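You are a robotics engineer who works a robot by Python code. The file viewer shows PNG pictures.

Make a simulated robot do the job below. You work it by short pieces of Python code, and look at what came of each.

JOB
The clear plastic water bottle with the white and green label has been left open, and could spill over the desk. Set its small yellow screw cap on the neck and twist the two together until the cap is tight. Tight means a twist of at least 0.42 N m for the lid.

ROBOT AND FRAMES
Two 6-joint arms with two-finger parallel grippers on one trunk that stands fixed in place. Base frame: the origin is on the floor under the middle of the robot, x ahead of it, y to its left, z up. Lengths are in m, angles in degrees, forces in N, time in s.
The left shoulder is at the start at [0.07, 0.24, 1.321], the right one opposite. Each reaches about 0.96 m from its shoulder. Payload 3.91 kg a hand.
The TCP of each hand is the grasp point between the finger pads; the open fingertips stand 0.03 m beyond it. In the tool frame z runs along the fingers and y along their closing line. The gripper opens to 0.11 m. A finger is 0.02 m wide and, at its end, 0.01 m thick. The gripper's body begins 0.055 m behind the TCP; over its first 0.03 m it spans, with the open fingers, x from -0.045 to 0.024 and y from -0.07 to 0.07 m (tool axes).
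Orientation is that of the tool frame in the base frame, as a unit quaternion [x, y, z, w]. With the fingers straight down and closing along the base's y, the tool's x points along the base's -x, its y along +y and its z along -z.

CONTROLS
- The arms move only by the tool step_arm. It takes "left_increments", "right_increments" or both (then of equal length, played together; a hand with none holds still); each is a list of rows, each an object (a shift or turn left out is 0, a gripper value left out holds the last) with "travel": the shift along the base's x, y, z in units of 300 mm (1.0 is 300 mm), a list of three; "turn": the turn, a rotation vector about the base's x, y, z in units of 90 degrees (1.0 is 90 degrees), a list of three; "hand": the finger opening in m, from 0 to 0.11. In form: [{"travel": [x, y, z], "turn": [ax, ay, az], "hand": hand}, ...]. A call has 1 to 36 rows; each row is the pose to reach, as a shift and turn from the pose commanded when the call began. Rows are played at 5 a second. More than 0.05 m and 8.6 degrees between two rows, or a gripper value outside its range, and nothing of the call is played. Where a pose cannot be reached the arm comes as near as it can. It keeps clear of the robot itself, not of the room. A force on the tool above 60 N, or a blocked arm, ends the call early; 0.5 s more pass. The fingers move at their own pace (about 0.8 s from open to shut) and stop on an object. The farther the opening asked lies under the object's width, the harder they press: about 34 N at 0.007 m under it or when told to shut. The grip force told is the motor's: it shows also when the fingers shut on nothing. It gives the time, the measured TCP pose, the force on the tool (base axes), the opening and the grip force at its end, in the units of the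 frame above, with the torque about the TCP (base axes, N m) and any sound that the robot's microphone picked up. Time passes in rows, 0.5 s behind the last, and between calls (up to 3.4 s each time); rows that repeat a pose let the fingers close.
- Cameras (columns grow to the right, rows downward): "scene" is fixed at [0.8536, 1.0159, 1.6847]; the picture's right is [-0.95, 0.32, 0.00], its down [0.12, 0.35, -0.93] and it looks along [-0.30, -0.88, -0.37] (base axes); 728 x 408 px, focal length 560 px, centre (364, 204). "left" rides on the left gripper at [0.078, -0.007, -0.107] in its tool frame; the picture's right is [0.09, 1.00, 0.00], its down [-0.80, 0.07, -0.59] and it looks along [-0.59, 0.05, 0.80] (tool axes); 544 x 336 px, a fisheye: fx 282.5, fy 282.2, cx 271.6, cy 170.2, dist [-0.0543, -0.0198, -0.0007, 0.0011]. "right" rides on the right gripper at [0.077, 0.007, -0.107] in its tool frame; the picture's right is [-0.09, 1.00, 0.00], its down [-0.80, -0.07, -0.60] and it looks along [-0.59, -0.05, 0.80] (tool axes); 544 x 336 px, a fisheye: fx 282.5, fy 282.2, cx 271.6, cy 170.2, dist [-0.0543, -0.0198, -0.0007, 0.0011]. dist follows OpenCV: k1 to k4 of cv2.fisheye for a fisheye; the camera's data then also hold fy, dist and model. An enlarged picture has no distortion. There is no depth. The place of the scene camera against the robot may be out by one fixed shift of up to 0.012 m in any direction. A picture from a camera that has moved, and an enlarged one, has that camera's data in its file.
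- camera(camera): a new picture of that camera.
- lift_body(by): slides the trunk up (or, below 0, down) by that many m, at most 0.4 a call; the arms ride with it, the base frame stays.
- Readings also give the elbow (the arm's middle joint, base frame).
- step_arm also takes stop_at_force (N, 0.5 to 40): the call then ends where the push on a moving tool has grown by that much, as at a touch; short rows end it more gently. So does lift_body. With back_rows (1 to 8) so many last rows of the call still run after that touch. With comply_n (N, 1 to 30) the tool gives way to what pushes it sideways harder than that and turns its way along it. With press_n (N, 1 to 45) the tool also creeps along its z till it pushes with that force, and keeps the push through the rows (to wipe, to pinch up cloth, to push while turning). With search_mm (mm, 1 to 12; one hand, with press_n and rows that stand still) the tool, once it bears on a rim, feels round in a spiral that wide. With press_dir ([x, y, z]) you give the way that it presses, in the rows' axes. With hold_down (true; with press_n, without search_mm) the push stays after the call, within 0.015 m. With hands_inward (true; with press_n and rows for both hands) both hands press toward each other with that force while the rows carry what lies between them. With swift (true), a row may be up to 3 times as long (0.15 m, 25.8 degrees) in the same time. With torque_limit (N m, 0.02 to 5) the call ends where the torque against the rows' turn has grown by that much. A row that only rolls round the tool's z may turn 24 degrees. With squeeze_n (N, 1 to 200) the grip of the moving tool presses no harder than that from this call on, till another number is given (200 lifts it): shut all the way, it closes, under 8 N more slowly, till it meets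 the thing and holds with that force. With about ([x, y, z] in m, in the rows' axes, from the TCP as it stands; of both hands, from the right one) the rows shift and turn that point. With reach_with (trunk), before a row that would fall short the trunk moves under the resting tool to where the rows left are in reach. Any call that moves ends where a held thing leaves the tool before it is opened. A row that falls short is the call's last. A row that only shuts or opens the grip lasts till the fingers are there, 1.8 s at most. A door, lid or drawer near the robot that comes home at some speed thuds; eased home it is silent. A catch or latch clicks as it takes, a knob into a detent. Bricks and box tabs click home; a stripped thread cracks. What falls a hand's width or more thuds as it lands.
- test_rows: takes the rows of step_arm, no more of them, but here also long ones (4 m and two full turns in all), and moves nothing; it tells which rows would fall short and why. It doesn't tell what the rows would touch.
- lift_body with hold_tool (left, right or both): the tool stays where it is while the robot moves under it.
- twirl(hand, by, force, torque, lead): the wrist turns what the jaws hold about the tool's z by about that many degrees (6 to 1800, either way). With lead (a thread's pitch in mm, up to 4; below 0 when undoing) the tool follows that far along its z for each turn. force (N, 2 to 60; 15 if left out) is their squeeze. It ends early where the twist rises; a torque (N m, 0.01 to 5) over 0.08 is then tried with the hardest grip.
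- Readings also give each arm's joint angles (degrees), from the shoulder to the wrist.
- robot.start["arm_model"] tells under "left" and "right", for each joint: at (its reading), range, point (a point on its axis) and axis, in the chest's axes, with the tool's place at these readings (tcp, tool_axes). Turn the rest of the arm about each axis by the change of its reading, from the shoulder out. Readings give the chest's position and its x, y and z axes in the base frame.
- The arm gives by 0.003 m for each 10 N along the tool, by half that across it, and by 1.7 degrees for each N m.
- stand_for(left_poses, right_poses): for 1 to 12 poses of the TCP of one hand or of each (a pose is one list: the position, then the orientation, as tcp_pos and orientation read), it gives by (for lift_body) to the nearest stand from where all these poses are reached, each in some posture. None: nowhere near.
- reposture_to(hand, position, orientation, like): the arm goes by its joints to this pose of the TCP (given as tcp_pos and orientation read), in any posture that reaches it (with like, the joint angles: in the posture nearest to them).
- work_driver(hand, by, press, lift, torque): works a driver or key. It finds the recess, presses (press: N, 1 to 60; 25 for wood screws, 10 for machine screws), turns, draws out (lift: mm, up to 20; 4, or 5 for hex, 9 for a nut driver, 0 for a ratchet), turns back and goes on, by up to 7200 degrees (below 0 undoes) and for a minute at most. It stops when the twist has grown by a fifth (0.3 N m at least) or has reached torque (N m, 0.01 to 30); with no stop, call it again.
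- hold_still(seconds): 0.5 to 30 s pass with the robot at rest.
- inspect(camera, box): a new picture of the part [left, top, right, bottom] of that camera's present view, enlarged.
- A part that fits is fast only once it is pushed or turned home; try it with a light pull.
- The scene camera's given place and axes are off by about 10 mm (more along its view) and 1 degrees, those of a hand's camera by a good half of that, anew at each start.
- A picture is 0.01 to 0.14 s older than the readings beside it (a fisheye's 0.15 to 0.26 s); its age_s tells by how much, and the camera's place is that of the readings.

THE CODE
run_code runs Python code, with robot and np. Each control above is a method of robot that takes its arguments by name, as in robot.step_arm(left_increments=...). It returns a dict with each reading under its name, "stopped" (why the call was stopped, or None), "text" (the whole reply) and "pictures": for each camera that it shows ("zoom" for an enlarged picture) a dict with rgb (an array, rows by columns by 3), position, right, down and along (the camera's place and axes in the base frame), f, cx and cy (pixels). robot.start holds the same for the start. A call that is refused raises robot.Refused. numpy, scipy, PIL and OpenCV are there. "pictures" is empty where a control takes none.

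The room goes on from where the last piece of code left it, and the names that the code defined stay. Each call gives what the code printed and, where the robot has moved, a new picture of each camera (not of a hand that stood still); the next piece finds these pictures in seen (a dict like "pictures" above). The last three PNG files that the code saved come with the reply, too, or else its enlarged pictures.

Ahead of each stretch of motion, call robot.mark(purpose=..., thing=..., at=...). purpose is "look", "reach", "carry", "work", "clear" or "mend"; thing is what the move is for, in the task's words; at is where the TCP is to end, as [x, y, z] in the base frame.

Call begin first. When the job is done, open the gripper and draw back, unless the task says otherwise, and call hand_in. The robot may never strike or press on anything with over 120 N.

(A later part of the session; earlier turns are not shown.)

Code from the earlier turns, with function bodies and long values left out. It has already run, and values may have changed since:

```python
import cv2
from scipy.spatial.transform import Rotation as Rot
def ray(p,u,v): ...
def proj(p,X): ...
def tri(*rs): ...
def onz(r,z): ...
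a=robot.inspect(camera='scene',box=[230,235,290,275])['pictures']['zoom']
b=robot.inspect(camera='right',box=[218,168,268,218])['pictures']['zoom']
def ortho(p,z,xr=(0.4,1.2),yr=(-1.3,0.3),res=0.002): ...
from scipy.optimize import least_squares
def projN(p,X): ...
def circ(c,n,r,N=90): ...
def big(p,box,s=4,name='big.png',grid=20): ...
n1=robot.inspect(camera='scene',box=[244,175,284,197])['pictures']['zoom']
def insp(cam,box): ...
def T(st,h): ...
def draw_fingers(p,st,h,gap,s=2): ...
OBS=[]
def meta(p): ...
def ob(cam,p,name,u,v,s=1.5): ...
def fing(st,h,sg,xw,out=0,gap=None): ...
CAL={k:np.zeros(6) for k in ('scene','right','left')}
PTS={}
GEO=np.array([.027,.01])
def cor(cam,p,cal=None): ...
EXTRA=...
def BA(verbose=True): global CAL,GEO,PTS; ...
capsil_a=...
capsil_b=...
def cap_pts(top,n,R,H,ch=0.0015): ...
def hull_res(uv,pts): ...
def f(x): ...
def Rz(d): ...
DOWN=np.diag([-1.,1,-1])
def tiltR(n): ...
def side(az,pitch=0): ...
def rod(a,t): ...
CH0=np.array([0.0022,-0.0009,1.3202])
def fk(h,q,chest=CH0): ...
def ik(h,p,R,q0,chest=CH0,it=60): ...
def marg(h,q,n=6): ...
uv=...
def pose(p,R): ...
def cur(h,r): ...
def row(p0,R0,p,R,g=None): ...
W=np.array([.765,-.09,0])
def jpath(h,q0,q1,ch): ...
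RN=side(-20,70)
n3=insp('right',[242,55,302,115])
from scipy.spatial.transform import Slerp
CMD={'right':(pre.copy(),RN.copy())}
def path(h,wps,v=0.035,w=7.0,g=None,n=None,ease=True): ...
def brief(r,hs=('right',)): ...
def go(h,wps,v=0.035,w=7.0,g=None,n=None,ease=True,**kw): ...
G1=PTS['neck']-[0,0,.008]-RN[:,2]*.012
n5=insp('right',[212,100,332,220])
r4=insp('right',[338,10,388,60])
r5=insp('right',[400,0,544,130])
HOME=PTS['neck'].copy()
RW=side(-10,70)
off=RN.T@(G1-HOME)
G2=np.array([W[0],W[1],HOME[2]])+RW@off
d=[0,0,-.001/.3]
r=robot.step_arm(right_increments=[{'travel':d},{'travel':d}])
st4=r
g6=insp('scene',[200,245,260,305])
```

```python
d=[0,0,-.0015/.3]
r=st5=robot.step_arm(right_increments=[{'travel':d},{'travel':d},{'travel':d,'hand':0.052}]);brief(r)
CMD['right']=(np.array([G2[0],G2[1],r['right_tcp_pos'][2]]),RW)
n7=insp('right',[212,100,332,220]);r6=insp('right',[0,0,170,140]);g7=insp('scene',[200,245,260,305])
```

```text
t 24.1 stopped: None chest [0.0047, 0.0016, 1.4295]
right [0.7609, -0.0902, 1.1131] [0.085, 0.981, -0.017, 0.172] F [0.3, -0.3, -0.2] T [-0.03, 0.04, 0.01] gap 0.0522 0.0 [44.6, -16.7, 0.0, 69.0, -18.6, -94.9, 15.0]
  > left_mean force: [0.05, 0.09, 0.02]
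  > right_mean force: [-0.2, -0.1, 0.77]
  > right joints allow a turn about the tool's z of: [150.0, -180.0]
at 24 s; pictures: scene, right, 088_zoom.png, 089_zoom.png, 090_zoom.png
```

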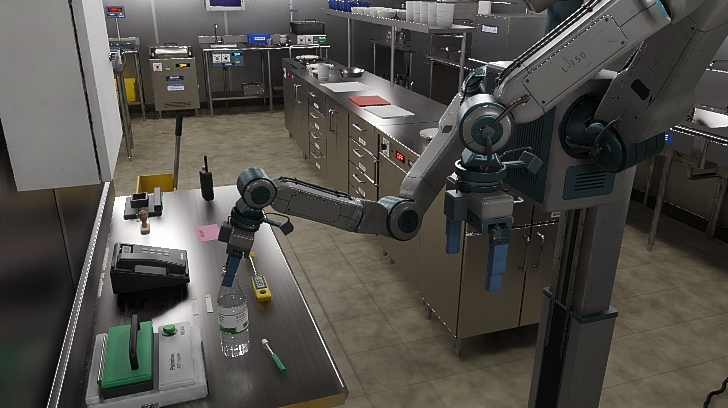

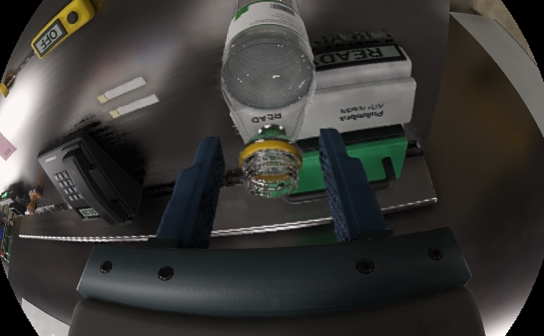

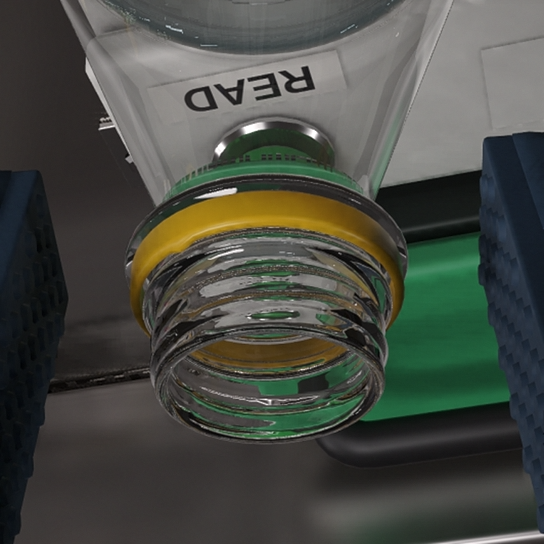

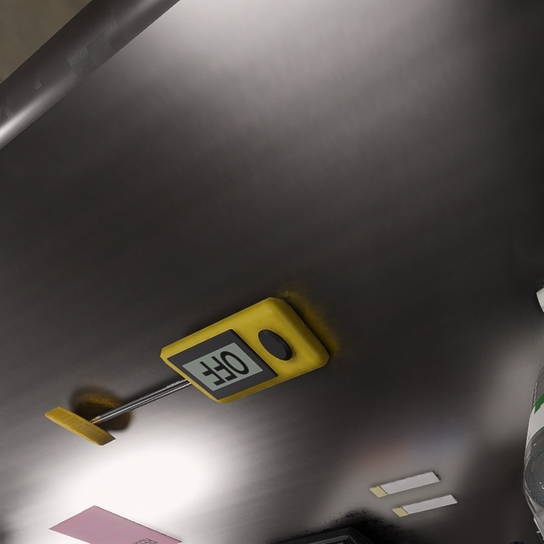

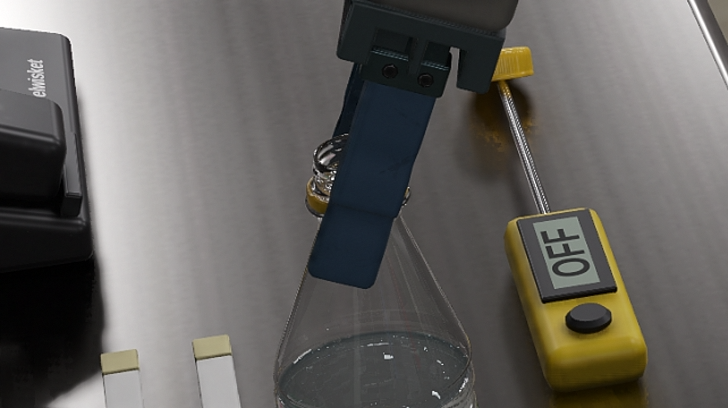

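```python
_proj=proj
def BA(verbose=True):
    global CAL,PTS,GEO
    names=sorted({o[2] for o in OBS if isinstance(o[2],str)})
    for n in names:
        if n not in PTS: PTS[n]=tri(*[ray(cor(o[0],o[1]),*o[3]) for o in OBS if o[2]==n])[0]
    def un(x): return {k:x[6*i:6*i+6] for i,k in enumerate(CAL)},x[18:21],{n:x[21+3*i:24+3*i] for i,n in enumerate(names)}
    UP=np.array([0,0,1.]);C1=circ(np.zeros(3),UP,1,72)
    def f(x):
        cal,G,P=un(x);r=[]
        for cam,p,n,uv,s in OBS:
            X=P[n] if isinstance(n,str) else n(G);q=cor(cam,p,cal)
            if isinstance(n,str) and n[:4] in('neck','ring'):
                U=projN(q,X+C1*(G[2] if n[:4]=='neck' else .0157));m=(U.min(0)+U.max(0))/2
            else: m=projN(q,X)
            r+=list((m-uv)/s)
        for cam,p,n,w,s in WID:
            U=projN(cor(cam,p,cal),P[n]+C1*G[2]);r.append((np.ptp(U[:,0])-w)/s)
        r+=list(cal['scene']/[.012,.012,.02,.015,.015,.015])
        for k in('right','left'): r+=list(cal[k]/[.004,.004,.006,.008,.008,.008])
        r+=[(G[0]-.028)/.003,(G[1]-.01)/.001]
        for e in EXTRA: r+=e(P,G)
        return np.array(r)
    x0=np.concatenate([CAL[k] for k in CAL]+[GEO]+[PTS[n] for n in names])
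    s=least_squares(f,x0,loss='soft_l1',x_scale=0.01);CAL,GEO,PTS=un(s.x)
    sd=np.sqrt(np.diag(np.linalg.inv(s.jac.T@s.jac)));c,g,p=un(sd)
    if verbose:
        for k in CAL: print(k,CAL[k],c[k])
        print('geo',GEO,g)
        for n in names: print(n,PTS[n],p[n])
        rr=f(s.x)[:2*len(OBS)].reshape(-1,2)
        print('rms',np.sqrt((rr**2).mean()),[(i,o[0],o[2] if isinstance(o[2],str) else 'f',r_.round(1)) for i,(o,r_) in enumerate(zip(OBS,rr)) if np.abs(r_).max()>1.8])
GEO=np.r_[GEO[:2],.0125]
WID=[('right',meta(n3),'neck',222,3),('right',meta(n5),'neck',225,3),('right',meta(n7),'neck2',230,3),('scene',meta(n1),'neck',130,3)]
ob('right',n5,'neck',268,371.5,4);ob('right',n7,'neck2',268.5,385,4);PTS['neck2']=np.array([.765,-.09,1.114])
EXTRA.append(lambda P,G:[(P['neck2'][2]-P['neck'][2])/.0003])
for n,u,v in [('cap',61.5,438),('tb',460,279),('Ay',247,468),('Aw',346,439),('By',237,493),('Bw',325,466)]: ob('right',r5,n,u,v,2)
for n,u,v in [('tb',273,345),('Ay',379,492),('Aw',437,477),('By',400,512),('Bw',455,500)]: ob('right',r6,n,u,v,2)
for sg,xw,u,v in [(-1,1,40,171),(-1,-1,68,297),(1,1,484,137),(1,-1,478,268)]: ob('right',n7,fing(st5,'right',sg,xw),u,v,4)
ob('scene',g6,fing(st4,'right',1,0,.008),345,252,3);ob('scene',g7,fing(st5,'right',1,0,.008),340,282,3)
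BA()
capsil_4=np.array([(151,352),(156,305),(170,260),(200,215),(245,191),(295,183),(345,198),(380,235),(391,272),(382,318),(365,365),(335,403),(295,426),(250,433),(205,423),(168,393)],float)
def f(x):
    P=cap_pts(x[:3],np.array([x[3],x[4],1]),x[5],x[6])
    return np.r_[hull_res(projN(cor('scene',a),P)+x[7:9],capsil_a)*2,hull_res(projN(cor('right',b),P)+x[9:11],capsil_b)*2,hull_res(projN(cor('right',r4),P)+x[11:13],capsil_4)*.7,x[7:13]*.25]
s=least_squares(f,np.r_[PTS['cap'],0,-.4,.015,.012,np.zeros(6)],x_scale=[.001]*3+[.03,.03,.001,.001]+[1]*6)
capn=np.array([s.x[3],s.x[4],1]);capn/=np.linalg.norm(capn);captop=s.x[:3];capR,capH=s.x[5:7]
print(s.x,capn,np.degrees(np.arccos(capn[2])),np.abs(s.fun).max(),'lowest',cap_pts(captop,capn,capR,capH)[:,2].min())
for yaw in(-90,90):
  RC=tiltR(capn)@Rz(yaw)@DOWN
  for dz,h in[(.11,.0),(.11,.1),(.11,.2),(0.02,.0),(.02,.06),(.0,0),(.0,.06)]:
    q,e=ik('right',captop+capn*(.015+h),RC,[45,35,0,40,40,-100,-yaw],CH0+[0,0,dz]);print(yaw,dz,h,q.round(0),round(e,4))
```

```text
scene [ 0.0133 -0.0008 -0.0047  0.0055  0.0062 -0.0037] [0.0028 0.0027 0.0029 0.0018 0.002  0.0022]
right [-0.0004 -0.0067  0.0031 -0.0003  0.0042 -0.0055] [0.0005 0.0014 0.0017 0.002  0.0024 0.0017]
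left [-0.0038 -0.0062  0.0057 -0.0002  0.0048 -0.0009] [0.0006 0.0016 0.002  0.0054 0.0019 0.003 ]
geo [0.0285 0.0093 0.0124] [0.002  0.0002 0.0001]
Aw [ 0.8104 -0.2656  0.9032] [0.0014 0.0015 0.0024]
Ay [ 0.8105 -0.3493  0.9032] [0.0015 0.0016 0.0023]
Bw [ 0.8455 -0.266   0.9032] [0.0015 0.0016 0.0024]
By [ 0.8454 -0.3492  0.9036] [0.0016 0.0016 0.0024]
cap [ 0.6704 -0.5453  0.9187] [0.0013 0.0012 0.0024]
dc [0.5736 0.129  0.9008] [0.0014 0.002  0.0031]
neck [ 0.6003 -0.6323  1.1135] [0.001  0.0006 0.0021]
neck2 [ 0.7651 -0.0908  1.1134] [0.0016 0.0006 0.0021]
note [ 0.8089 -0.7043  0.9034] [0.0018 0.0017 0.0024]
ring [ 0.6002 -0.6321  1.1006] [0.001  0.0007 0.0021]
sg [0.6809 0.0301 0.9077] [0.0014 0.0021 0.0029]
sh [ 0.7007 -0.0898  0.9074] [0.0015 0.0036 0.0038]
tb [ 0.6702 -0.2914  0.924 ] [0.0011 0.0015 0.0024]
rms 0.6553680490717615 [(24, 'right', 'neck', array([-0.7,  2. ])), (53, 'right', 'neck', array([ 2.3, -0.8])), (56, 'right', 'tb', array([1.9, 0.2]))]
[ 0.6711 -0.5465  0.918   0.001  -0.447   0.0157  0.0126  1.7978 -2.586
  1.9328  1.4375 -1.0482 -1.01  ] [ 0.0009 -0.4081  0.913 ] 24.08275926126264 2.555219034755453 lowest 0.9001243748267499
-90 0.11 0.0 [ 63.  29.   0.  -3.  34. -79.  49.] 0.0157
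-90 0.11 0.1 [ 68.  33.   0.   1.  32. -88.  51.] 0.0069
-90 0.11 0.2 [ 75.  37.   0.   2.  27. -96.  51.] 0.0096
-90 0.02 0.0 [ 52.  32.   0.  30.  40. -98.  63.] 0.0
-90 0.02 0.06 [  56.   35.    0.   31.   40. -103.   64.] 0.0
-90 0.0 0 [  52.   33.    0.   34.   41. -101.   65.] 0.0
-90 0.0 0.06 [  56.   35.    0.   34.   41. -106.   65.] 0.0
90 0.11 0.0 [  63.   29.    0.   -3.   34.  -79. -131.] 0.0156
90 0.11 0.1 [  68.   33.    0.    1.   32.  -88. -129.] 0.0068
90 0.11 0.2 [  75.   37.    0.    2.   27.  -96. -129.] 0.0095
90 0.02 0.0 [  52.   32.    0.   30.   40.  -98. -117.] 0.0
90 0.02 0.06 [  56.   35.    0.   31.   40. -103. -116.] 0.0
90 0.0 0 [  52.   33.    0.   34.   41. -101. -115.] 0.0
90 0.0 0.06 [  56.   35.    0.   34.   41. -106. -115.] 0.0
at 24 s; pictures: none, as the robot has not moved
```

```python
RC=tiltR(capn)@Rz(-90)@DOWN
GC=captop+capn*(GEO[0]-.011);preC=GC+capn*.045
p=CMD['right'][0]
robot.mark(purpose='reach',thing='yellow screw cap',at=GC.tolist())
Rm=Slerp([0,1],Rot.from_matrix([RW,RC]))(0.3).as_matrix()
r=go('right',[(p+[-.012,.002,.04],RW),(p+[-.025,-.01,.07],RW),([.72,-.24,1.18],Rm),(preC+[0,0,.11],RC)],v=0.04,w=7.5)
assert not r['stopped']
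r=robot.lift_body(by=-0.11);brief(r);CMD['right']=(preC,RC)
r=st6=robot.hold_still(seconds=0.5);brief(r)
uv=proj(cor('right',robot.camera(camera='right')['pictures']['right']),captop);print(uv)
c1=insp('right',[uv[0]-40,uv[1]-45,uv[0]+40,uv[1]+35]);g8=insp('scene',[220,210,280,270])
```

```text
Traceback (most recent call last):
  File "code23", line 7, in <module>
    r=go('right',[(p+[-.012,.002,.04],RW),(p+[-.025,-.01,.07],RW),([.72,-.24,1.18],Rm),(preC+[0,0,.11],RC)],v=0.04,w=7.5)
  File "code15", line 27, in go
    if 'every row is in reach' not in t: raise RuntimeError(t)
                                         ^^^^^^^^^^^^^^^^^^^^^
RuntimeError: right hand would fall short: row 8, 9, 10, 11, 12, 13, 14, 15 (row 8: joint 5 at its end (1 is at the shoulder); short by 0.012 m and 2.0 degrees; another posture of the arm reaches the last pose; with reach_with the robot looks for a place from which the rows are in reach)
at 24 s; pictures: scene
```

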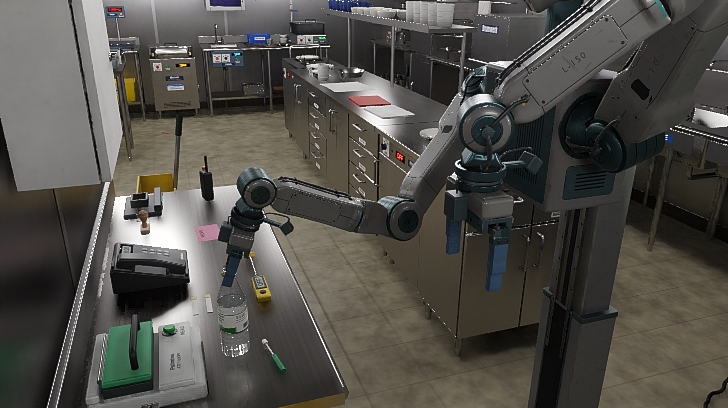

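```python
def rowsq(h,rows,r):
    p0,R0=CMD[h];q=np.array(r[h+'_joint angles']);out=[]
    for x in rows:
        q,e=ik(h,p0+np.array(x['travel'])*.3,Rot.from_rotvec(np.array(x['turn'])*np.pi/2).as_matrix()@R0,q,np.array(r['chest position']));out.append(q.copy())
    return np.array(out)
rows,_=path('right',[(p+[-.012,.002,.04],RW),(p+[-.025,-.01,.07],RW),([.72,-.24,1.18],Rm),(preC+[0,0,.11],RC)],v=0.04,w=7.5)
print(rowsq('right',rows,st5)[:,5].round(1))
for yaw in (0,90,-90):
  for z in(1.13,1.145,1.16,1.18):
    rows=[row(*CMD['right'],[.765,-.091,z],Rz(yaw)@DOWN)]
    print(yaw,z,rowsq('right',rows,st5).round(1),robot.test_rows(right_increments=rows)['text'][:150])
```

```text
[ -95.   -96.6  -99.2 -103.5 -107.2 -110.9 -114.  -116.3 -117.9 -118.6
 -118.4 -117.6 -116.2 -114.4 -112.3 -110.1 -108.1 -106.5 -105.4 -105. ]
0 1.13 [[  57.3  -12.8    0.    49.3   -7.2 -107.3    8.7]] every row is in reach
0 1.145 [[  58.1  -12.9    0.    50.2   -7.1 -108.9    8.7]] every row is in reach
0 1.16 [[  59.   -13.     0.    50.9   -7.1 -110.5    8.7]] every row is in reach
0 1.18 [[  60.3  -13.1    0.    51.7   -6.9 -112.5    8.7]] every row is in reach
90 1.13 [[  57.3  -12.9    0.    49.3   -7.2 -107.3  -81.3]] every row is in reach
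90 1.145 [[  58.1  -12.9    0.    50.2   -7.1 -108.9  -81.3]] every row is in reach
90 1.16 [[  59.   -13.     0.    50.9   -7.1 -110.5  -81.3]] every row is in reach
90 1.18 [[  60.2  -13.1    0.    51.7   -6.9 -112.5  -81.3]] every row is in reach
-90 1.13 [[  57.3  -12.8    0.    49.4   -7.2 -107.3   98.7]] every row is in reach
-90 1.145 [[  58.1  -12.9    0.    50.2   -7.1 -108.9   98.7]] every row is in reach
-90 1.16 [[  59.   -13.     0.    50.9   -7.1 -110.5   98.7]] every row is in reach
-90 1.18 [[  60.2  -13.1    0.    51.7   -6.9 -112.6   98.7]] every row is in reach
at 24 s; pictures: scene
```

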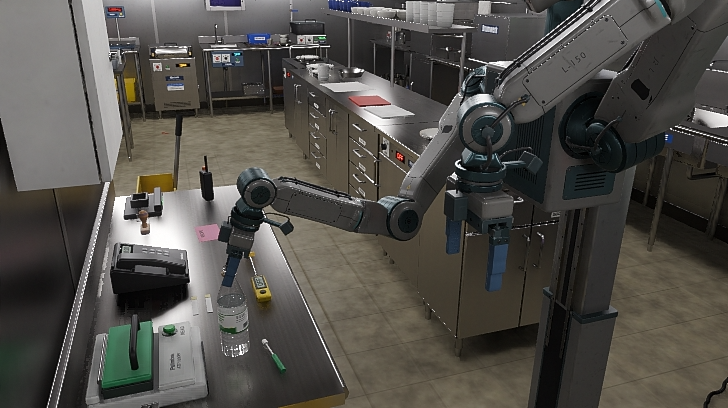

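```python
def Ry(d): return Rot.from_euler('y',d,degrees=True).as_matrix()
Rm=Ry(-15)@Rz(-38)@DOWN
wp=[(p+[-.008,.002,.04],RW),(p+[-.014,-.01,.065],RW),([.74,-.26,1.17],Rm),(preC+[0,0,.11],RC)]
print(rowsq('right',path('right',wp,v=.04,w=7.5)[0],st5)[:,[3,5]].T.round(0))
robot.mark(purpose='reach',thing='yellow screw cap',at=GC.tolist())
r=go('right',wp,v=0.04,w=7.5)
assert not r['stopped']
r=robot.lift_body(by=-0.11);brief(r);CMD['right']=(preC,RC)
r=st6=robot.hold_still(seconds=0.5);brief(r)
uv=proj(cor('right',robot.camera(camera='right')['pictures']['right']),captop);print(uv)
c1=insp('right',[uv[0]-40,uv[1]-45,uv[0]+40,uv[1]+35]);g8=insp('scene',[220,210,280,270])
```

```text
[[  69.   70.   72.   76.   77.   78.   79.   78.   76.   74.   70.   67.
    62.   57.   50.   45.   40.   36.   35.]
 [ -95.  -97.  -99. -103. -106. -108. -109. -110. -111. -112. -112. -112.
  -111. -110. -108. -107. -106. -105. -105.]]
t 29.1 stopped: None chest [0.0043, 0.0002, 1.4293]
right [0.6704, -0.5707, 1.0859] [0.691, 0.692, 0.146, -0.149] F [-1.1, 0.5, 0.0] T [0.0, 0.03, 0.04] gap 0.0522 0.0 [53.4, 35.2, 0.0, 37.1, 42.3, -106.1, 66.6]
  > right joints allow a turn about the tool's z of: [100.0, -230.0]
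t 31.2 stopped: None chest [0.0023, -0.0012, 1.3211]
right [0.6697, -0.5725, 0.9758] [0.691, 0.691, 0.148, -0.149] F [0.4, 0.3, 0.0] T [0.01, 0.02, -0.03] gap 0.0522 0.1 [53.5, 35.2, 0.0, 37.1, 42.3, -106.1, 66.6]
t 31.7 stopped: None chest [0.0028, -0.0014, 1.3211]
right [0.6702, -0.5724, 0.9753] [0.691, 0.692, 0.147, -0.15] F [-0.1, 1.1, 0.3] T [-0.02, 0.01, 0.0] gap 0.0522 0.0 [53.4, 35.2, 0.0, 37.1, 42.3, -106.1, 66.6]
  > left_mean force: [0.29, 0.2, 0.06]
  > right_mean force: [0.06, -0.06, -0.03]
[270.9292 122.0453]
at 32 s; pictures: scene, right, left, 112_zoom.png, 113_zoom.png
```

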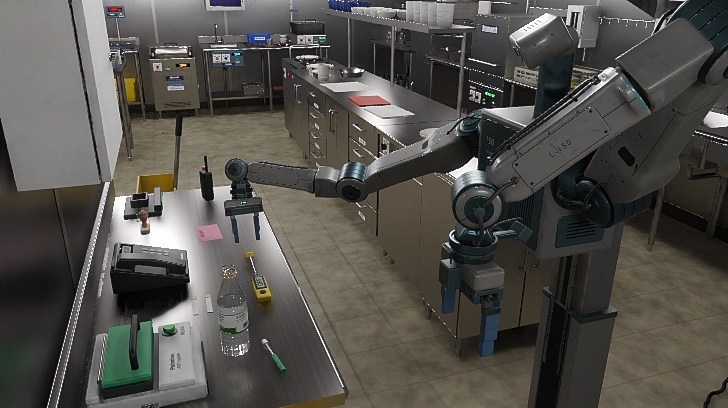

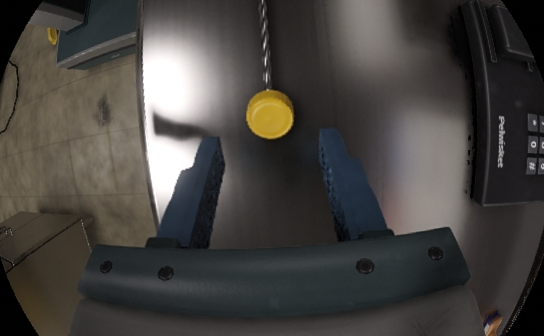

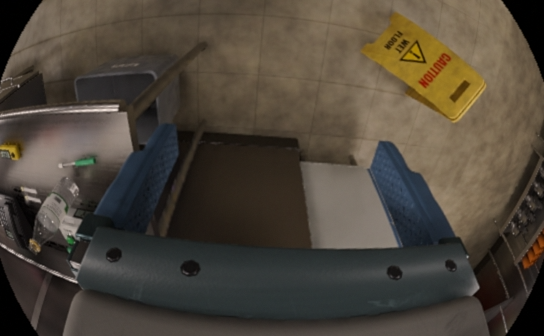

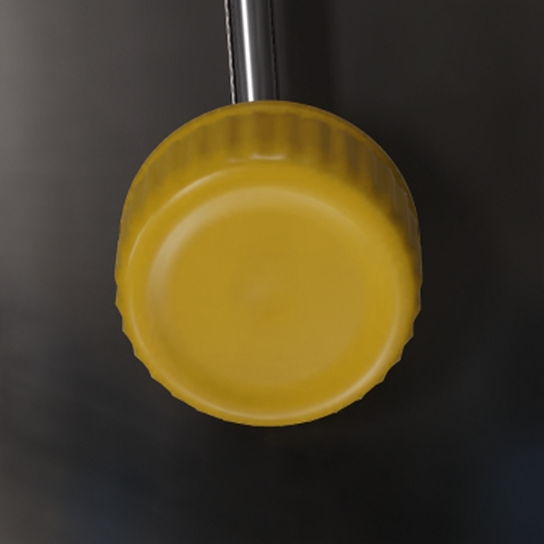

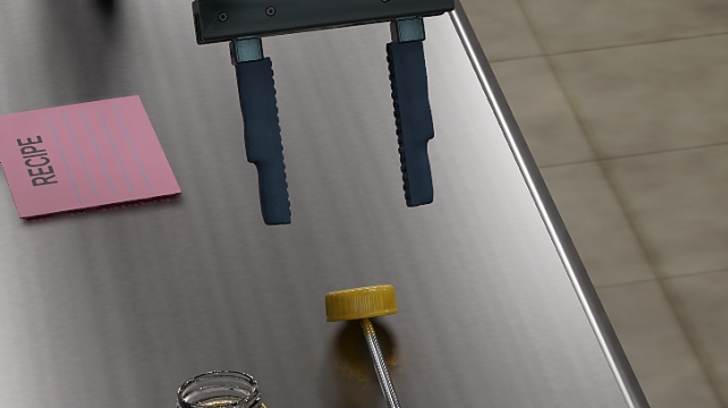

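```python
ob('right',c1,'cap',267,305,4)
ob('scene',g8,fing(st6,'right',1,0),290,223,2);ob('scene',g8,fing(st6,'right',-1,0),408,206,2)
ob('scene',g8,'note',21,218,2)
n8=insp('scene',[208,258,248,286]);print(proj(cor('scene',n8),PTS['neck2']))
BA()
def ymask(p):
    hsv=cv2.cvtColor(cv2.GaussianBlur(p['rgb'],(0,0),1),cv2.COLOR_RGB2HSV)
    return ((hsv[...,0]>12)&(hsv[...,0]<35)&(hsv[...,1]>140)&(hsv[...,2]>45)).astype('u1')
def contour(p):
    cs,_=cv2.findContours(ymask(p),cv2.RETR_EXTERNAL,cv2.CHAIN_APPROX_NONE);return max(cs,key=cv2.contourArea)[:,0].astype(float)
cs1=contour(c1)[::20]
def f(x):
    P=cap_pts(x[:3],np.array([x[3],x[4],1]),x[5],x[6])
    return np.r_[hull_res(projN(cor('scene',a),P)+x[7:9],capsil_a)*2,hull_res(projN(cor('right',b),P)+x[9:11],capsil_b)*2,hull_res(projN(cor('right',r4),P)+x[11:13],capsil_4)*.7,hull_res(projN(cor('right',c1),P),cs1)*.6,x[7:9]*.7,x[9:13]*.2]
s=least_squares(f,np.r_[PTS['cap'],0,-.4,.015,.012,np.zeros(6)],x_scale=[.001]*3+[.03,.03,.001,.001]+[1]*6)
capn=np.array([s.x[3],s.x[4],1]);capn/=np.linalg.norm(capn);captop=s.x[:3];capR,capH=s.x[5:7]
t,R=cur('right',st6)
print(s.x,capn,np.degrees(np.arccos(capn[2])),np.abs(s.fun).max(),'in tool',R.T@(captop-t),R.T@capn,'cmd-meas',preC-t)
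```

```text
[382.6964 132.4722]
scene [ 0.0132 -0.0008 -0.0045  0.0056  0.0062 -0.0036] [0.0023 0.0023 0.0027 0.0014 0.0015 0.0018]
right [-0.0004 -0.0066  0.003  -0.0003  0.0042 -0.0055] [0.0004 0.0008 0.0009 0.0015 0.0017 0.0015]
left [-0.0038 -0.0061  0.0055 -0.0002  0.0047 -0.0008] [0.0006 0.0012 0.0015 0.0052 0.0018 0.003 ]
geo [0.0283 0.0093 0.0124] [0.0012 0.0002 0.0001]
Aw [ 0.8103 -0.2656  0.9035] [0.001  0.0013 0.0014]
Ay [ 0.8103 -0.3493  0.9034] [0.0011 0.0013 0.0013]
Bw [ 0.8454 -0.266   0.9035] [0.0011 0.0013 0.0014]
By [ 0.8453 -0.3492  0.9038] [0.0011 0.0013 0.0015]
cap [ 0.6706 -0.5454  0.9189] [0.0004 0.0006 0.0013]
dc [0.5736 0.129  0.9011] [0.0013 0.0019 0.0022]
neck [ 0.6001 -0.6323  1.1137] [0.0006 0.0005 0.0011]
neck2 [ 0.765  -0.0908  1.1136] [0.0013 0.0006 0.0012]
note [ 0.8086 -0.7042  0.9036] [0.0009 0.0013 0.0014]
ring [ 0.6001 -0.6321  1.1008] [0.0006 0.0005 0.0013]
sg [0.6809 0.03   0.9079] [0.0013 0.0019 0.0019]
sh [ 0.7006 -0.0898  0.9076] [0.0013 0.0035 0.0032]
tb [ 0.6702 -0.2914  0.9242] [0.0007 0.0012 0.0015]
rms 0.6429500897823508 [(24, 'right', 'neck', array([-0.8,  1.9])), (53, 'right', 'neck', array([ 2.3, -0.8])), (56, 'right', 'tb', array([1.9, 0.2]))]
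[  0.6709  -0.5447   0.9193   0.0011  -0.4488   0.0156   0.0126   0.7628
  -1.8984  -3.2542  -0.0322 -15.175    1.1464] [ 0.001  -0.4095  0.9123] 24.172690230958956 3.034991071069722 in tool [0.0022 0.001  0.0624] [ 0.0012 -0.0034 -1.    ] cmd-meas [ 0.001   0.0004 -0.0003]
at 32 s; pictures: 115_zoom.png
```

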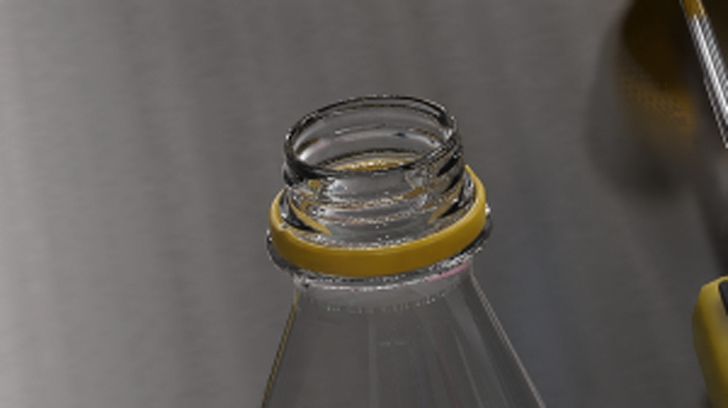

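```python
ob('scene',n8,'neck2',371,135,3)
captop=(captop+PTS['cap'])/2
GC=captop+capn*(GEO[0]-.011)+[.0005,0,0]
robot.mark(purpose='reach',thing='yellow screw cap',at=GC.tolist())
rows,end=path('right',[(GC,RC)],n=7,g=0.043)
r=st7=robot.step_arm(right_increments=rows+rows[-1:],stop_at_force=8);CMD['right']=end;brief(r)
c2=insp('right',[212,100,332,220]);g9=insp('scene',[228,235,272,270])
def fitcap(p,st,pts,free=True):
    t,R=cur('right',st);q=cor('right',p)
    def f(x):
        P=cap_pts(x[:3],np.array([x[3],x[4],-1]),capR,capH)@R.T+t
        return np.r_[hull_res(projN(q,P),pts),x[3:5]*(1 if free else 1000)]
    s=least_squares(f,[0,0,.017,0,0],x_scale=[.001]*3+[.03]*2,loss='soft_l1');return s.x,np.sqrt((s.fun**2).mean())
print(fitcap(c2,r,contour(c2)[::10]),fitcap(c2,r,contour(c2)[::10],False))
```

```text
t 34.1 stopped: None chest [0.0038, -0.0, 1.3211]
right [0.6705, -0.552, 0.937] [0.691, 0.692, 0.148, -0.148] F [-0.7, 0.2, 0.2] T [0.02, -0.03, 0.02] gap 0.0429 0.1 [50.1, 33.3, 0.0, 37.4, 42.7, -102.4, 66.8]
  > right joints allow a turn about the tool's z of: [100.0, -230.0]
(array([-0.0012,  0.0002,  0.0219,  0.0516,  0.0146]), np.float64(1.4057504536361736)) (array([-0.0014,  0.0001,  0.0216,  0.0003,  0.0001]), np.float64(1.6096383862427022))
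at 34 s; pictures: scene, right, 117_zoom.png, 118_zoom.png
```

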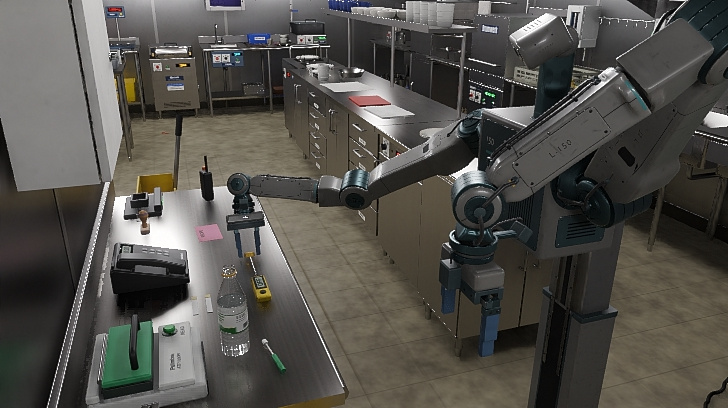

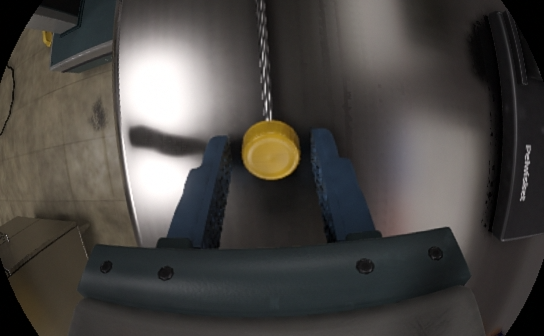

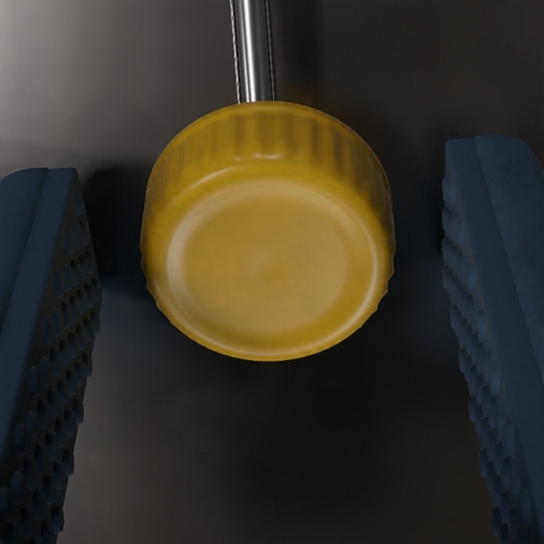

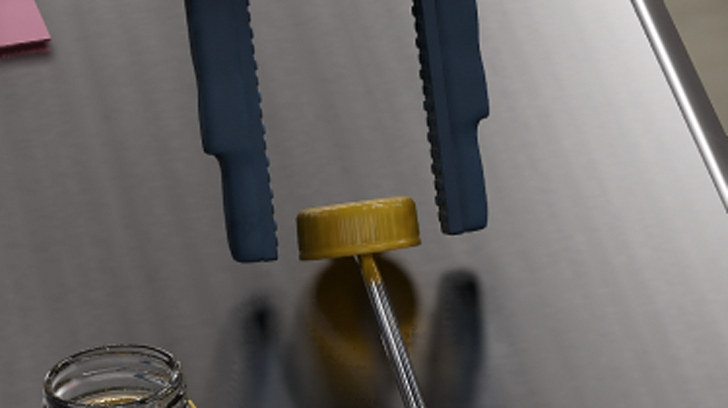

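```python
r=st8=robot.step_arm(right_increments=[{'hand':0.0}],squeeze_n=18);brief(r)
c3=insp('right',[212,100,332,220]);g10=insp('scene',[228,235,272,270])
assert .026<r['right_finger_gap']<.034
robot.mark(purpose='carry',thing='yellow screw cap',at=[.765,-.091,1.16])
r=go('right',[(GC+capn*.03,RC)],v=0.012)
g11=insp('scene',[225,222,275,272])
```

```text
t 35.5 stopped: None chest [0.0038, -0.0, 1.3211]
right [0.6697, -0.5504, 0.934] [0.691, 0.692, 0.147, -0.149] F [0.1, 0.1, 0.0] T [0.0, -0.03, 0.0] gap 0.0305 16.5 [50.3, 33.3, 0.0, 37.1, 42.6, -102.4, 66.7]
  > left_mean force: [0.09, -0.24, 0.08]
  > right_mean force: [-0.11, -0.17, 0.21]
  > right joints allow a turn about the tool's z of: [100.0, -230.0]
t 36.8 stopped: None chest [0.0038, -0.0, 1.3211]
right [0.6702, -0.5632, 0.9635] [0.691, 0.692, 0.147, -0.149] F [-0.1, -0.4, 0.1] T [0.0, 0.0, -0.01] gap 0.0305 16.0 [52.0, 34.6, 0.0, 38.0, 42.7, -105.2, 67.1]
  > right joints allow a turn about the tool's z of: [100.0, -240.0]
at 37 s; pictures: scene, right, 121_zoom.png, 122_zoom.png, 125_zoom.png
```

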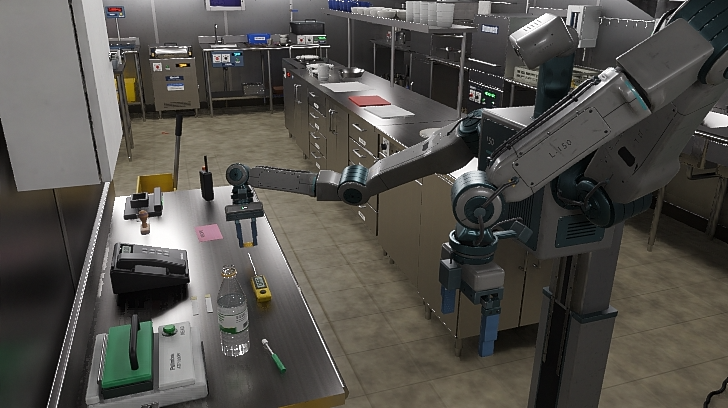

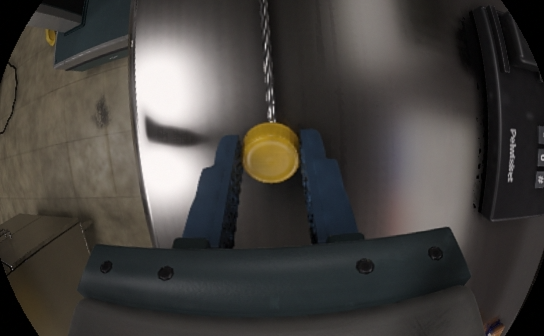

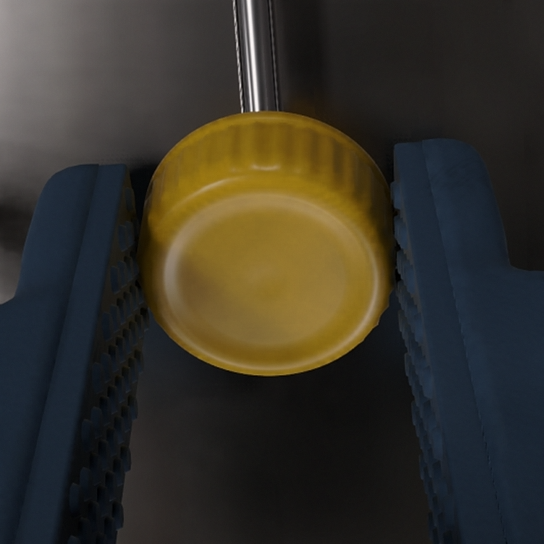

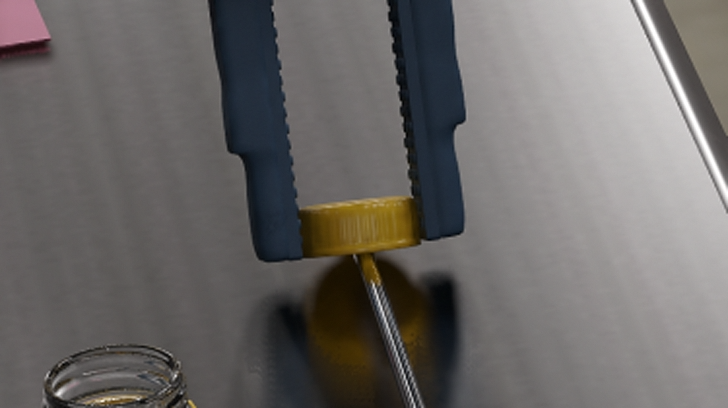

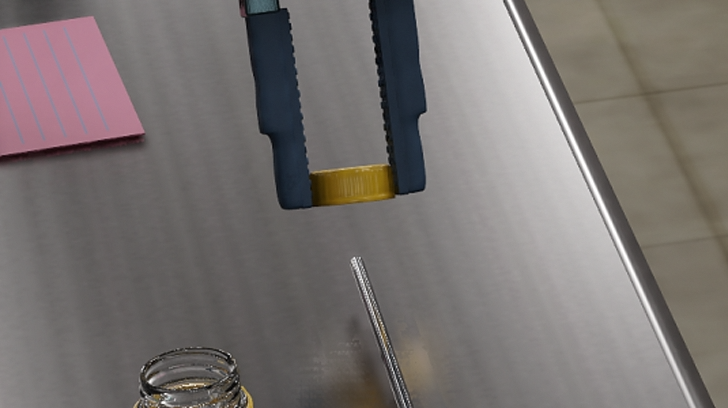

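```python
BA(False);NK=PTS['neck2'].copy();print(NK)
r=robot.lift_body(by=0.11);brief(r,('right','left'));CMD['right']=(CMD['right'][0]+[0,0,.11],RC)
assert not r['stopped']
RL=side(-55,15)@Rz(180)
GL=np.array([NK[0],NK[1],.992])-RL[:,2]*.004
preL=GL-RL[:,2]*.2+[0,0,.09]
q,e=ik('left',preL,RL,[19,-3,0,99,55,-69,129],np.array(r['chest position']));print(preL,q,RL[:,0])
robot.mark(purpose='reach',thing='water bottle (its body, to hold it)',at=GL.tolist())
r=st9=robot.reposture_to(hand='left',position=preL.tolist(),orientation=Rot.from_matrix(RL).as_quat().tolist(),like=q.tolist());brief(r,('right','left'))
CMD['left']=(preL,RL)
c4=insp('right',[212,100,332,220]);g12=insp('scene',[220,175,270,225])
```

```text
[ 0.7663 -0.0911  1.1133]
t 38.9 stopped: None chest [0.0047, -0.0009, 1.4301]
right [0.6708, -0.5631, 1.0733] [0.692, 0.691, 0.147, -0.149] F [-0.3, 0.2, -0.1] T [0.0, -0.01, -0.02] gap 0.0305 15.9 [52.0, 34.5, 0.0, 37.6, 42.6, -104.9, 66.9]
left [0.4513, 0.3785, 1.3212] [0.001, 1.0, 0.001, 0.0] F [-0.5, -0.7, -0.2] T [-0.02, -0.02, -0.02] gap 0.1107 0.1 [-17.0, 144.0, 0.0, 122.2, 131.4, -48.5, 24.7]
[0.6532 0.0703 1.1348] [ 17.4389  -2.8812   0.      98.0536  56.3526 -67.5235 126.498 ] [ 0.1485 -0.212   0.9659]
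Traceback (most recent call last):
  File "code29", line 10, in <module>
    r=st9=robot.reposture_to(hand='left',position=preL.tolist(),orientation=Rot.from_matrix(RL).as_quat().tolist(),like=q.tolist());brief(r,('right','left'))
          ~~~~~~~~~~~~~~~~~~^^^^^^^^^^^^^^^^^^^^^^^^^^^^^^^^^^^^^^^^^^^^^^^^^^^^^^^^^^^^^^^^^^^^^^^^^^^^^^^^^^^^^^^^^^^^^^^^^^^^^^^
Refused: it found no way there; nothing moved
at 39 s; pictures: scene, right, left
```

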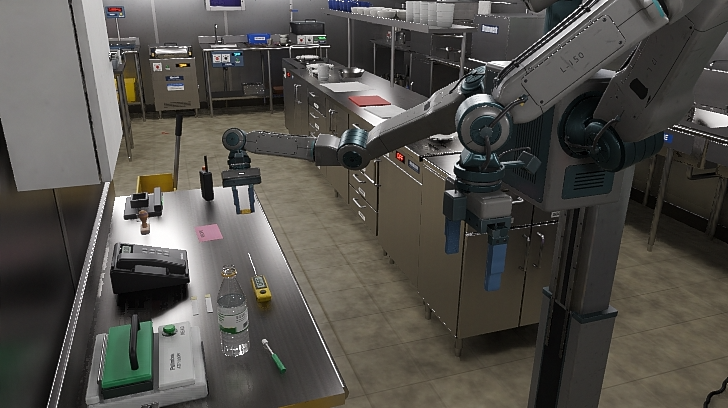

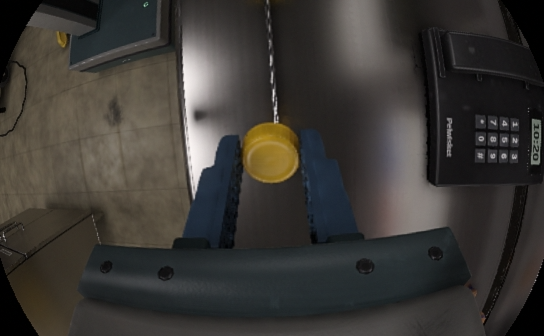

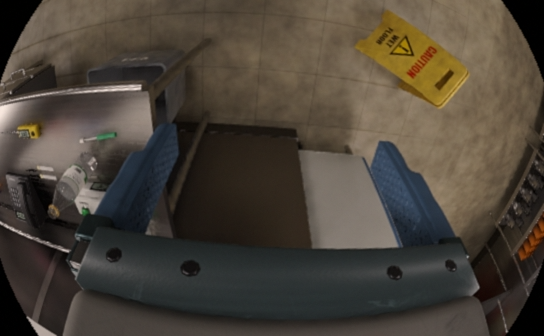

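```python
chn=np.array(r['chest position']);q0=np.array(r['left_joint angles'])
print(robot.stand_for(left_poses=[pose(preL,RL)])['text'],robot.stand_for(left_poses=[pose(GL,RL)])['text'])
done=False
for back,up,az,pi,roll in [(.25,.12,-45,20,180),(.3,.15,-35,25,180),(.3,.15,-35,25,130),(.35,.18,-25,30,110)]:
    preL=GL-RL[:,2]*back+[0,0,up];Rp=side(az,pi)@Rz(roll)
    q,e=ik('left',preL,Rp,[19,5,0,99,55,-55,120-(180-roll)],chn)
    if roll!=180:
        Rp2=side(az,pi)@Rz(-roll);q2,e2=ik('left',preL,Rp2,[19,5,0,99,55,-55,120-(180-roll)],chn)
        if abs(q2[6]-70)<abs(q[6]-70): q,Rp=q2,Rp2
    print(preL,q.round(0),jpath('left',q0,q,chn))
    try:
        r=st9=robot.reposture_to(hand='left',position=preL.tolist(),orientation=Rot.from_matrix(Rp).as_quat().tolist(),like=q.tolist());done=True;break
    except robot.Refused as e: print('refused',e)
if done:
    brief(r,('right','left'));CMD['left']=(preL,Rp)
    c4=insp('right',[212,100,332,220]);g12=insp('scene',[220,175,270,225])
```

```text
by: 0.0 by: -0.4
[0.6255 0.1098 1.1777] [ 15.  -1.   0. 112.  44. -71. 143.] (np.float64(0.135), array([0.4495, 0.1098, 1.1447]), array([0.6255, 0.4289, 1.3253]))
refused it found no way there; nothing moved
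[0.5978 0.1494 1.2207] [ 16.   2.   0. 123.  33. -80. 158.] (np.float64(0.118), array([0.4474, 0.1494, 1.1771]), array([0.5978, 0.4196, 1.3253]))
refused it found no way there; nothing moved
[0.5978 0.1494 1.2207] [ 16.   2.   0. 123.  33. -80. 108.] (np.float64(0.118), array([0.4474, 0.1494, 1.1771]), array([0.5978, 0.4196, 1.3253]))
refused it found no way there; nothing moved
[0.5701 0.189  1.2636] [ 20.   6.   0. 131.  26. -92. 102.] (np.float64(0.106), array([0.4375, 0.189 , 1.2062]), array([0.5701, 0.4176, 1.3253]))
refused it found no way there; nothing moved
at 39 s; pictures: scene
```

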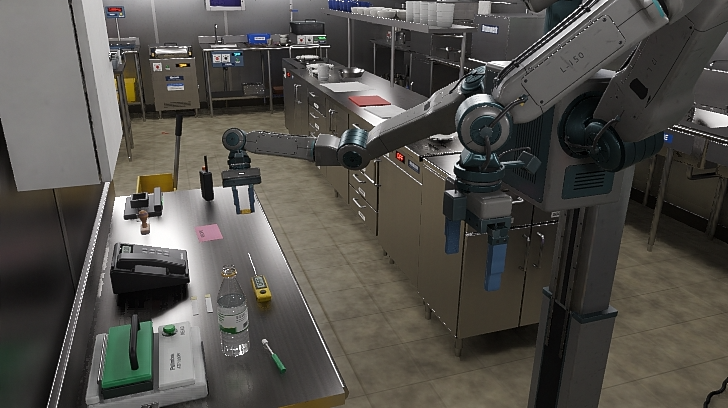

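```python
st9=r;CMD['left']=(np.array([.451,.3785,1.3215]),DOWN)
preL=GL-RL[:,2]*.2+[0,0,.09]
print(ik('left',GL,RL,[30,-15,0,50,60,-45,90],chn))
print(robot.test_rows(left_increments=[row(*CMD['left'],preL,RL)])['text'])
print(robot.test_rows(left_increments=[row(*CMD['left'],GL,RL)])['text'])
q1,_=ik('left',preL,RL,[19,-3,0,99,55,-69,129],chn)
rows=[]
for s in np.linspace(0,1,21)[1:]:
    p_,R_,P_,_=fk('left',q0+(q1-q0)*s,chn);rows.append(row(*CMD['left'],p_,R_));print(round(s,2),(q0+(q1-q0)*s).round(0),p_,P_[3])
print(robot.test_rows(left_increments=rows)['text'])
for z in (1.0,1.005):
  for az,pi in[(-55,15),(-60,15),(-60,10),(-55,10)]:
    R_=side(az,pi)@Rz(180);print(z,az,pi,robot.stand_for(left_poses=[pose(np.array([NK[0],NK[1],z])-R_[:,2]*.004,R_)])['text'])
```

```text
(array([ 34.41  , -15.1952,   0.    ,  45.5661,  64.7511, -43.7183,
        93.0207]), np.float64(7.64581468337572e-06))
left hand would fall short: row 1 (row 1: joint 2 at its end (1 is at the shoulder); short by 0.389 m and 128.0 degrees; another posture of the arm reaches the last pose; with reach_with the robot looks for a place from which the rows are in reach)
left hand would fall short: row 1 (row 1: joint 2 at its end (1 is at the shoulder); short by 0.632 m and 132.0 degrees; another posture of the arm reaches the last pose; with reach_with the robot looks for a place from which the rows are in reach)
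0.05 [-15. 137.   0. 121. 128. -49.  30.] [0.4566 0.3933 1.3225] [0.1695 0.5214 1.7132]
0.1 [-14. 129.   0. 120. 124. -50.  35.] [0.4634 0.4077 1.3171] [0.152  0.5572 1.6786]
0.15 [-12. 122.   0. 119. 120. -51.  40.] [0.47   0.4207 1.309 ] [0.1359 0.5877 1.6391]
0.2 [-10. 115.   0. 117. 116. -52.  45.] [0.4766 0.4317 1.2983] [0.1216 0.6126 1.5954]
0.25 [ -8. 107.   0. 116. 113. -53.  50.] [0.4836 0.4404 1.2852] [0.1095 0.6314 1.5482]
0.3 [ -7. 100.   0. 115. 109. -54.  55.] [0.491  0.4462 1.2699] [0.1001 0.6437 1.4986]
0.35 [ -5.  93.   0. 114. 105. -55.  60.] [0.4992 0.4486 1.2528] [0.0937 0.6494 1.4474]
0.4 [ -3.  85.   0. 113. 101. -56.  65.] [0.5082 0.4472 1.2343] [0.0903 0.6484 1.3956]
0.45 [ -2.  78.   0. 111.  98. -57.  71.] [0.5181 0.4416 1.2149] [0.0901 0.6407 1.3442]
0.5 [  0.  71.   0. 110.  94. -58.  76.] [0.5291 0.4313 1.1952] [0.093  0.6264 1.2942]
0.55 [  2.  63.   0. 109.  90. -59.  81.] [0.5411 0.4163 1.1758] [0.0988 0.6057 1.2467]
0.6 [  4.  56.   0. 108.  86. -60.  86.] [0.5541 0.3963 1.1575] [0.1073 0.5791 1.2024]
0.65 [  5.  49.   0. 107.  83. -61.  91.] [0.5677 0.3712 1.1409] [0.1181 0.5469 1.1623]
0.7 [  7.  41.   0. 105.  79. -62.  96.] [0.5819 0.341  1.127 ] [0.1308 0.5096 1.127 ]
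0.75 [  9.  34.   0. 104.  75. -63. 101.] [0.5963 0.306  1.1163] [0.1448 0.4679 1.0974]
0.8 [ 11.  26.   0. 103.  71. -64. 106.] [0.6104 0.2662 1.1096] [0.1597 0.4225 1.0738]
0.85 [ 12.  19.   0. 102.  68. -65. 111.] [0.6237 0.2223 1.1076] [0.1748 0.3741 1.0567]
0.9 [ 14.  12.   0. 100.  64. -66. 116.] [0.6357 0.1745 1.1108] [0.1894 0.3235 1.0464]
0.95 [ 16.   4.   0.  99.  60. -67. 121.] [0.6458 0.1236 1.1198] [0.2029 0.2715 1.0429]
1.0 [ 17.  -3.   0.  98.  56. -68. 126.] [0.6532 0.0703 1.1348] [0.2147 0.219  1.0464]
left hand would fall short: row 11, 12, 13, 14, 15, 16, 17, 18, 19, 20 (row 11: joint 4 at its end (1 is at the shoulder); short by 0.016 m and 4.0 degrees; another posture of the arm reaches the last pose; with reach_with the robot looks for a place from which the rows are in reach)
1.0 -55 15 by: -0.4
1.0 -60 15 by: -0.3
1.0 -60 10 by: -0.4
1.0 -55 10 by: -0.4
1.005 -55 15 by: -0.4
1.005 -60 15 by: -0.3
1.005 -60 10 by: -0.4
1.005 -55 10 by: -0.4
at 39 s; pictures: scene
```

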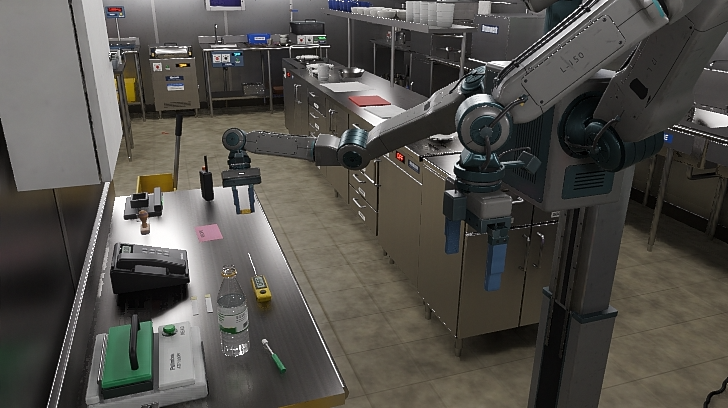

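```python
rows=[]
for s in [.015,.05,.09,.13,.17,.2]:
    p_,R_,P_,_=fk('left',q0+(q1-q0)*s,chn);rows.append(row(*CMD['left'],p_,R_))
robot.mark(purpose='reach',thing='water bottle (its body, to hold it)',at=GL.tolist())
r=robot.step_arm(left_increments=rows);CMD['left']=(p_,R_);brief(r,('left',))
try:
    r=st9=robot.reposture_to(hand='left',position=preL.tolist(),orientation=Rot.from_matrix(RL).as_quat().tolist(),like=q1.tolist());brief(r,('right','left'))
    CMD['left']=(preL,RL)
except robot.Refused as e: print('refused',e)
c4=insp('right',[212,100,332,220]);g12=insp('scene',[220,175,270,225])
```

```text
t 40.6 stopped: None chest [0.0033, 0.0003, 1.4305]
left [0.4781, 0.4327, 1.2981] [-0.196, 0.967, -0.141, 0.085] F [0.0, 0.2, -0.4] T [0.03, 0.0, 0.02] gap 0.1107 0.1 [-9.8, 114.8, 0.0, 117.5, 116.4, -52.3, 45.2]
  > left joints allow a turn about the tool's z of: [210.0, -120.0]
refused it found no way there; nothing moved
at 41 s; pictures: scene, left, 151_zoom.png, 152_zoom.png
```

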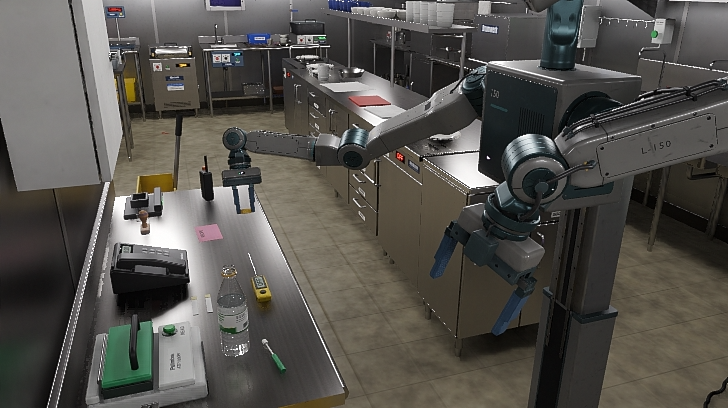

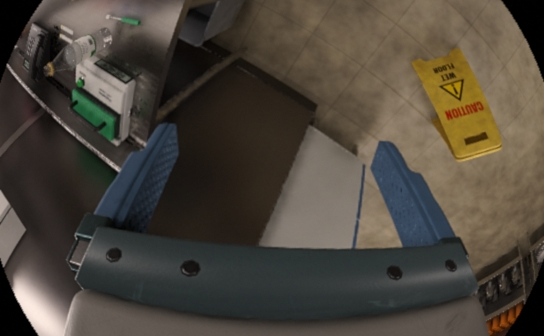

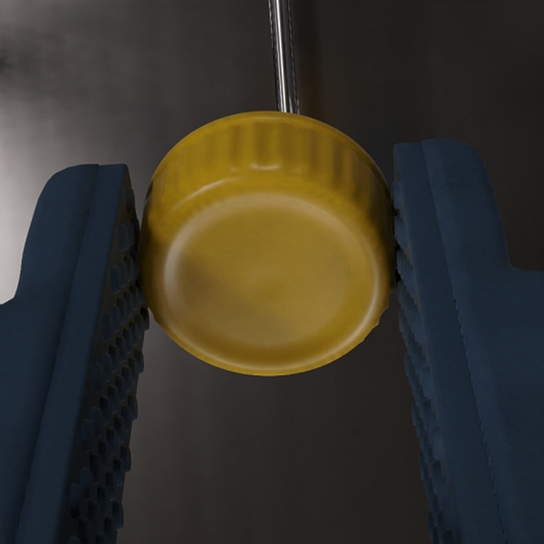

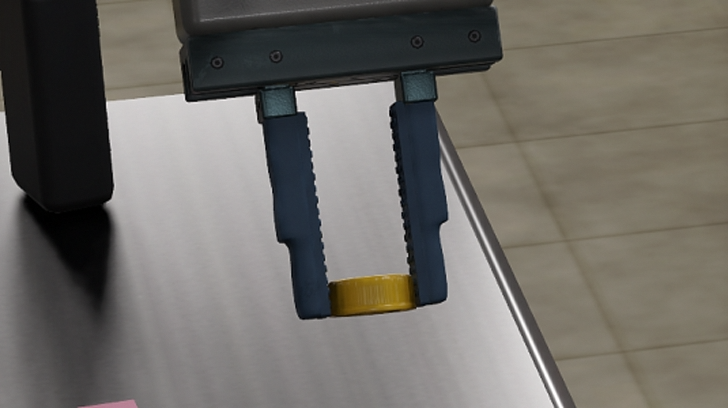

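```python
done=False
for s in [.85,.75,.65,.55]:
    q=q0+(q1-q0)*s;p_,R_,P_,_=fk('left',q,chn)
    try:
        r=st9=robot.reposture_to(hand='left',position=p_.tolist(),orientation=Rot.from_matrix(R_).as_quat().tolist(),like=q.tolist());done=True;break
    except robot.Refused as e: print(s,'refused',e)
if done: print(s);CMD['left']=(p_,R_);brief(r,('right','left'))
```

```text
0.85 refused it found no way there; nothing moved
0.75
t 45.2 stopped: None chest [0.0038, 0.0007, 1.4302]
right [0.6693, -0.5631, 1.073] [0.691, 0.692, 0.147, -0.149] F [-0.3, -0.9, 0.4] T [-0.02, 0.01, 0.0] gap 0.0305 16.1 [52.0, 34.6, 0.0, 37.8, 42.7, -105.1, 67.0]
left [0.5963, 0.3061, 1.1163] [0.637, -0.58, 0.505, 0.052] F [0.3, -0.4, 0.1] T [-0.04, -0.01, -0.02] gap 0.1107 0.0 [8.7, 34.2, 0.0, 104.6, 75.3, -62.3, 101.3]
at 45 s; pictures: scene, left
```

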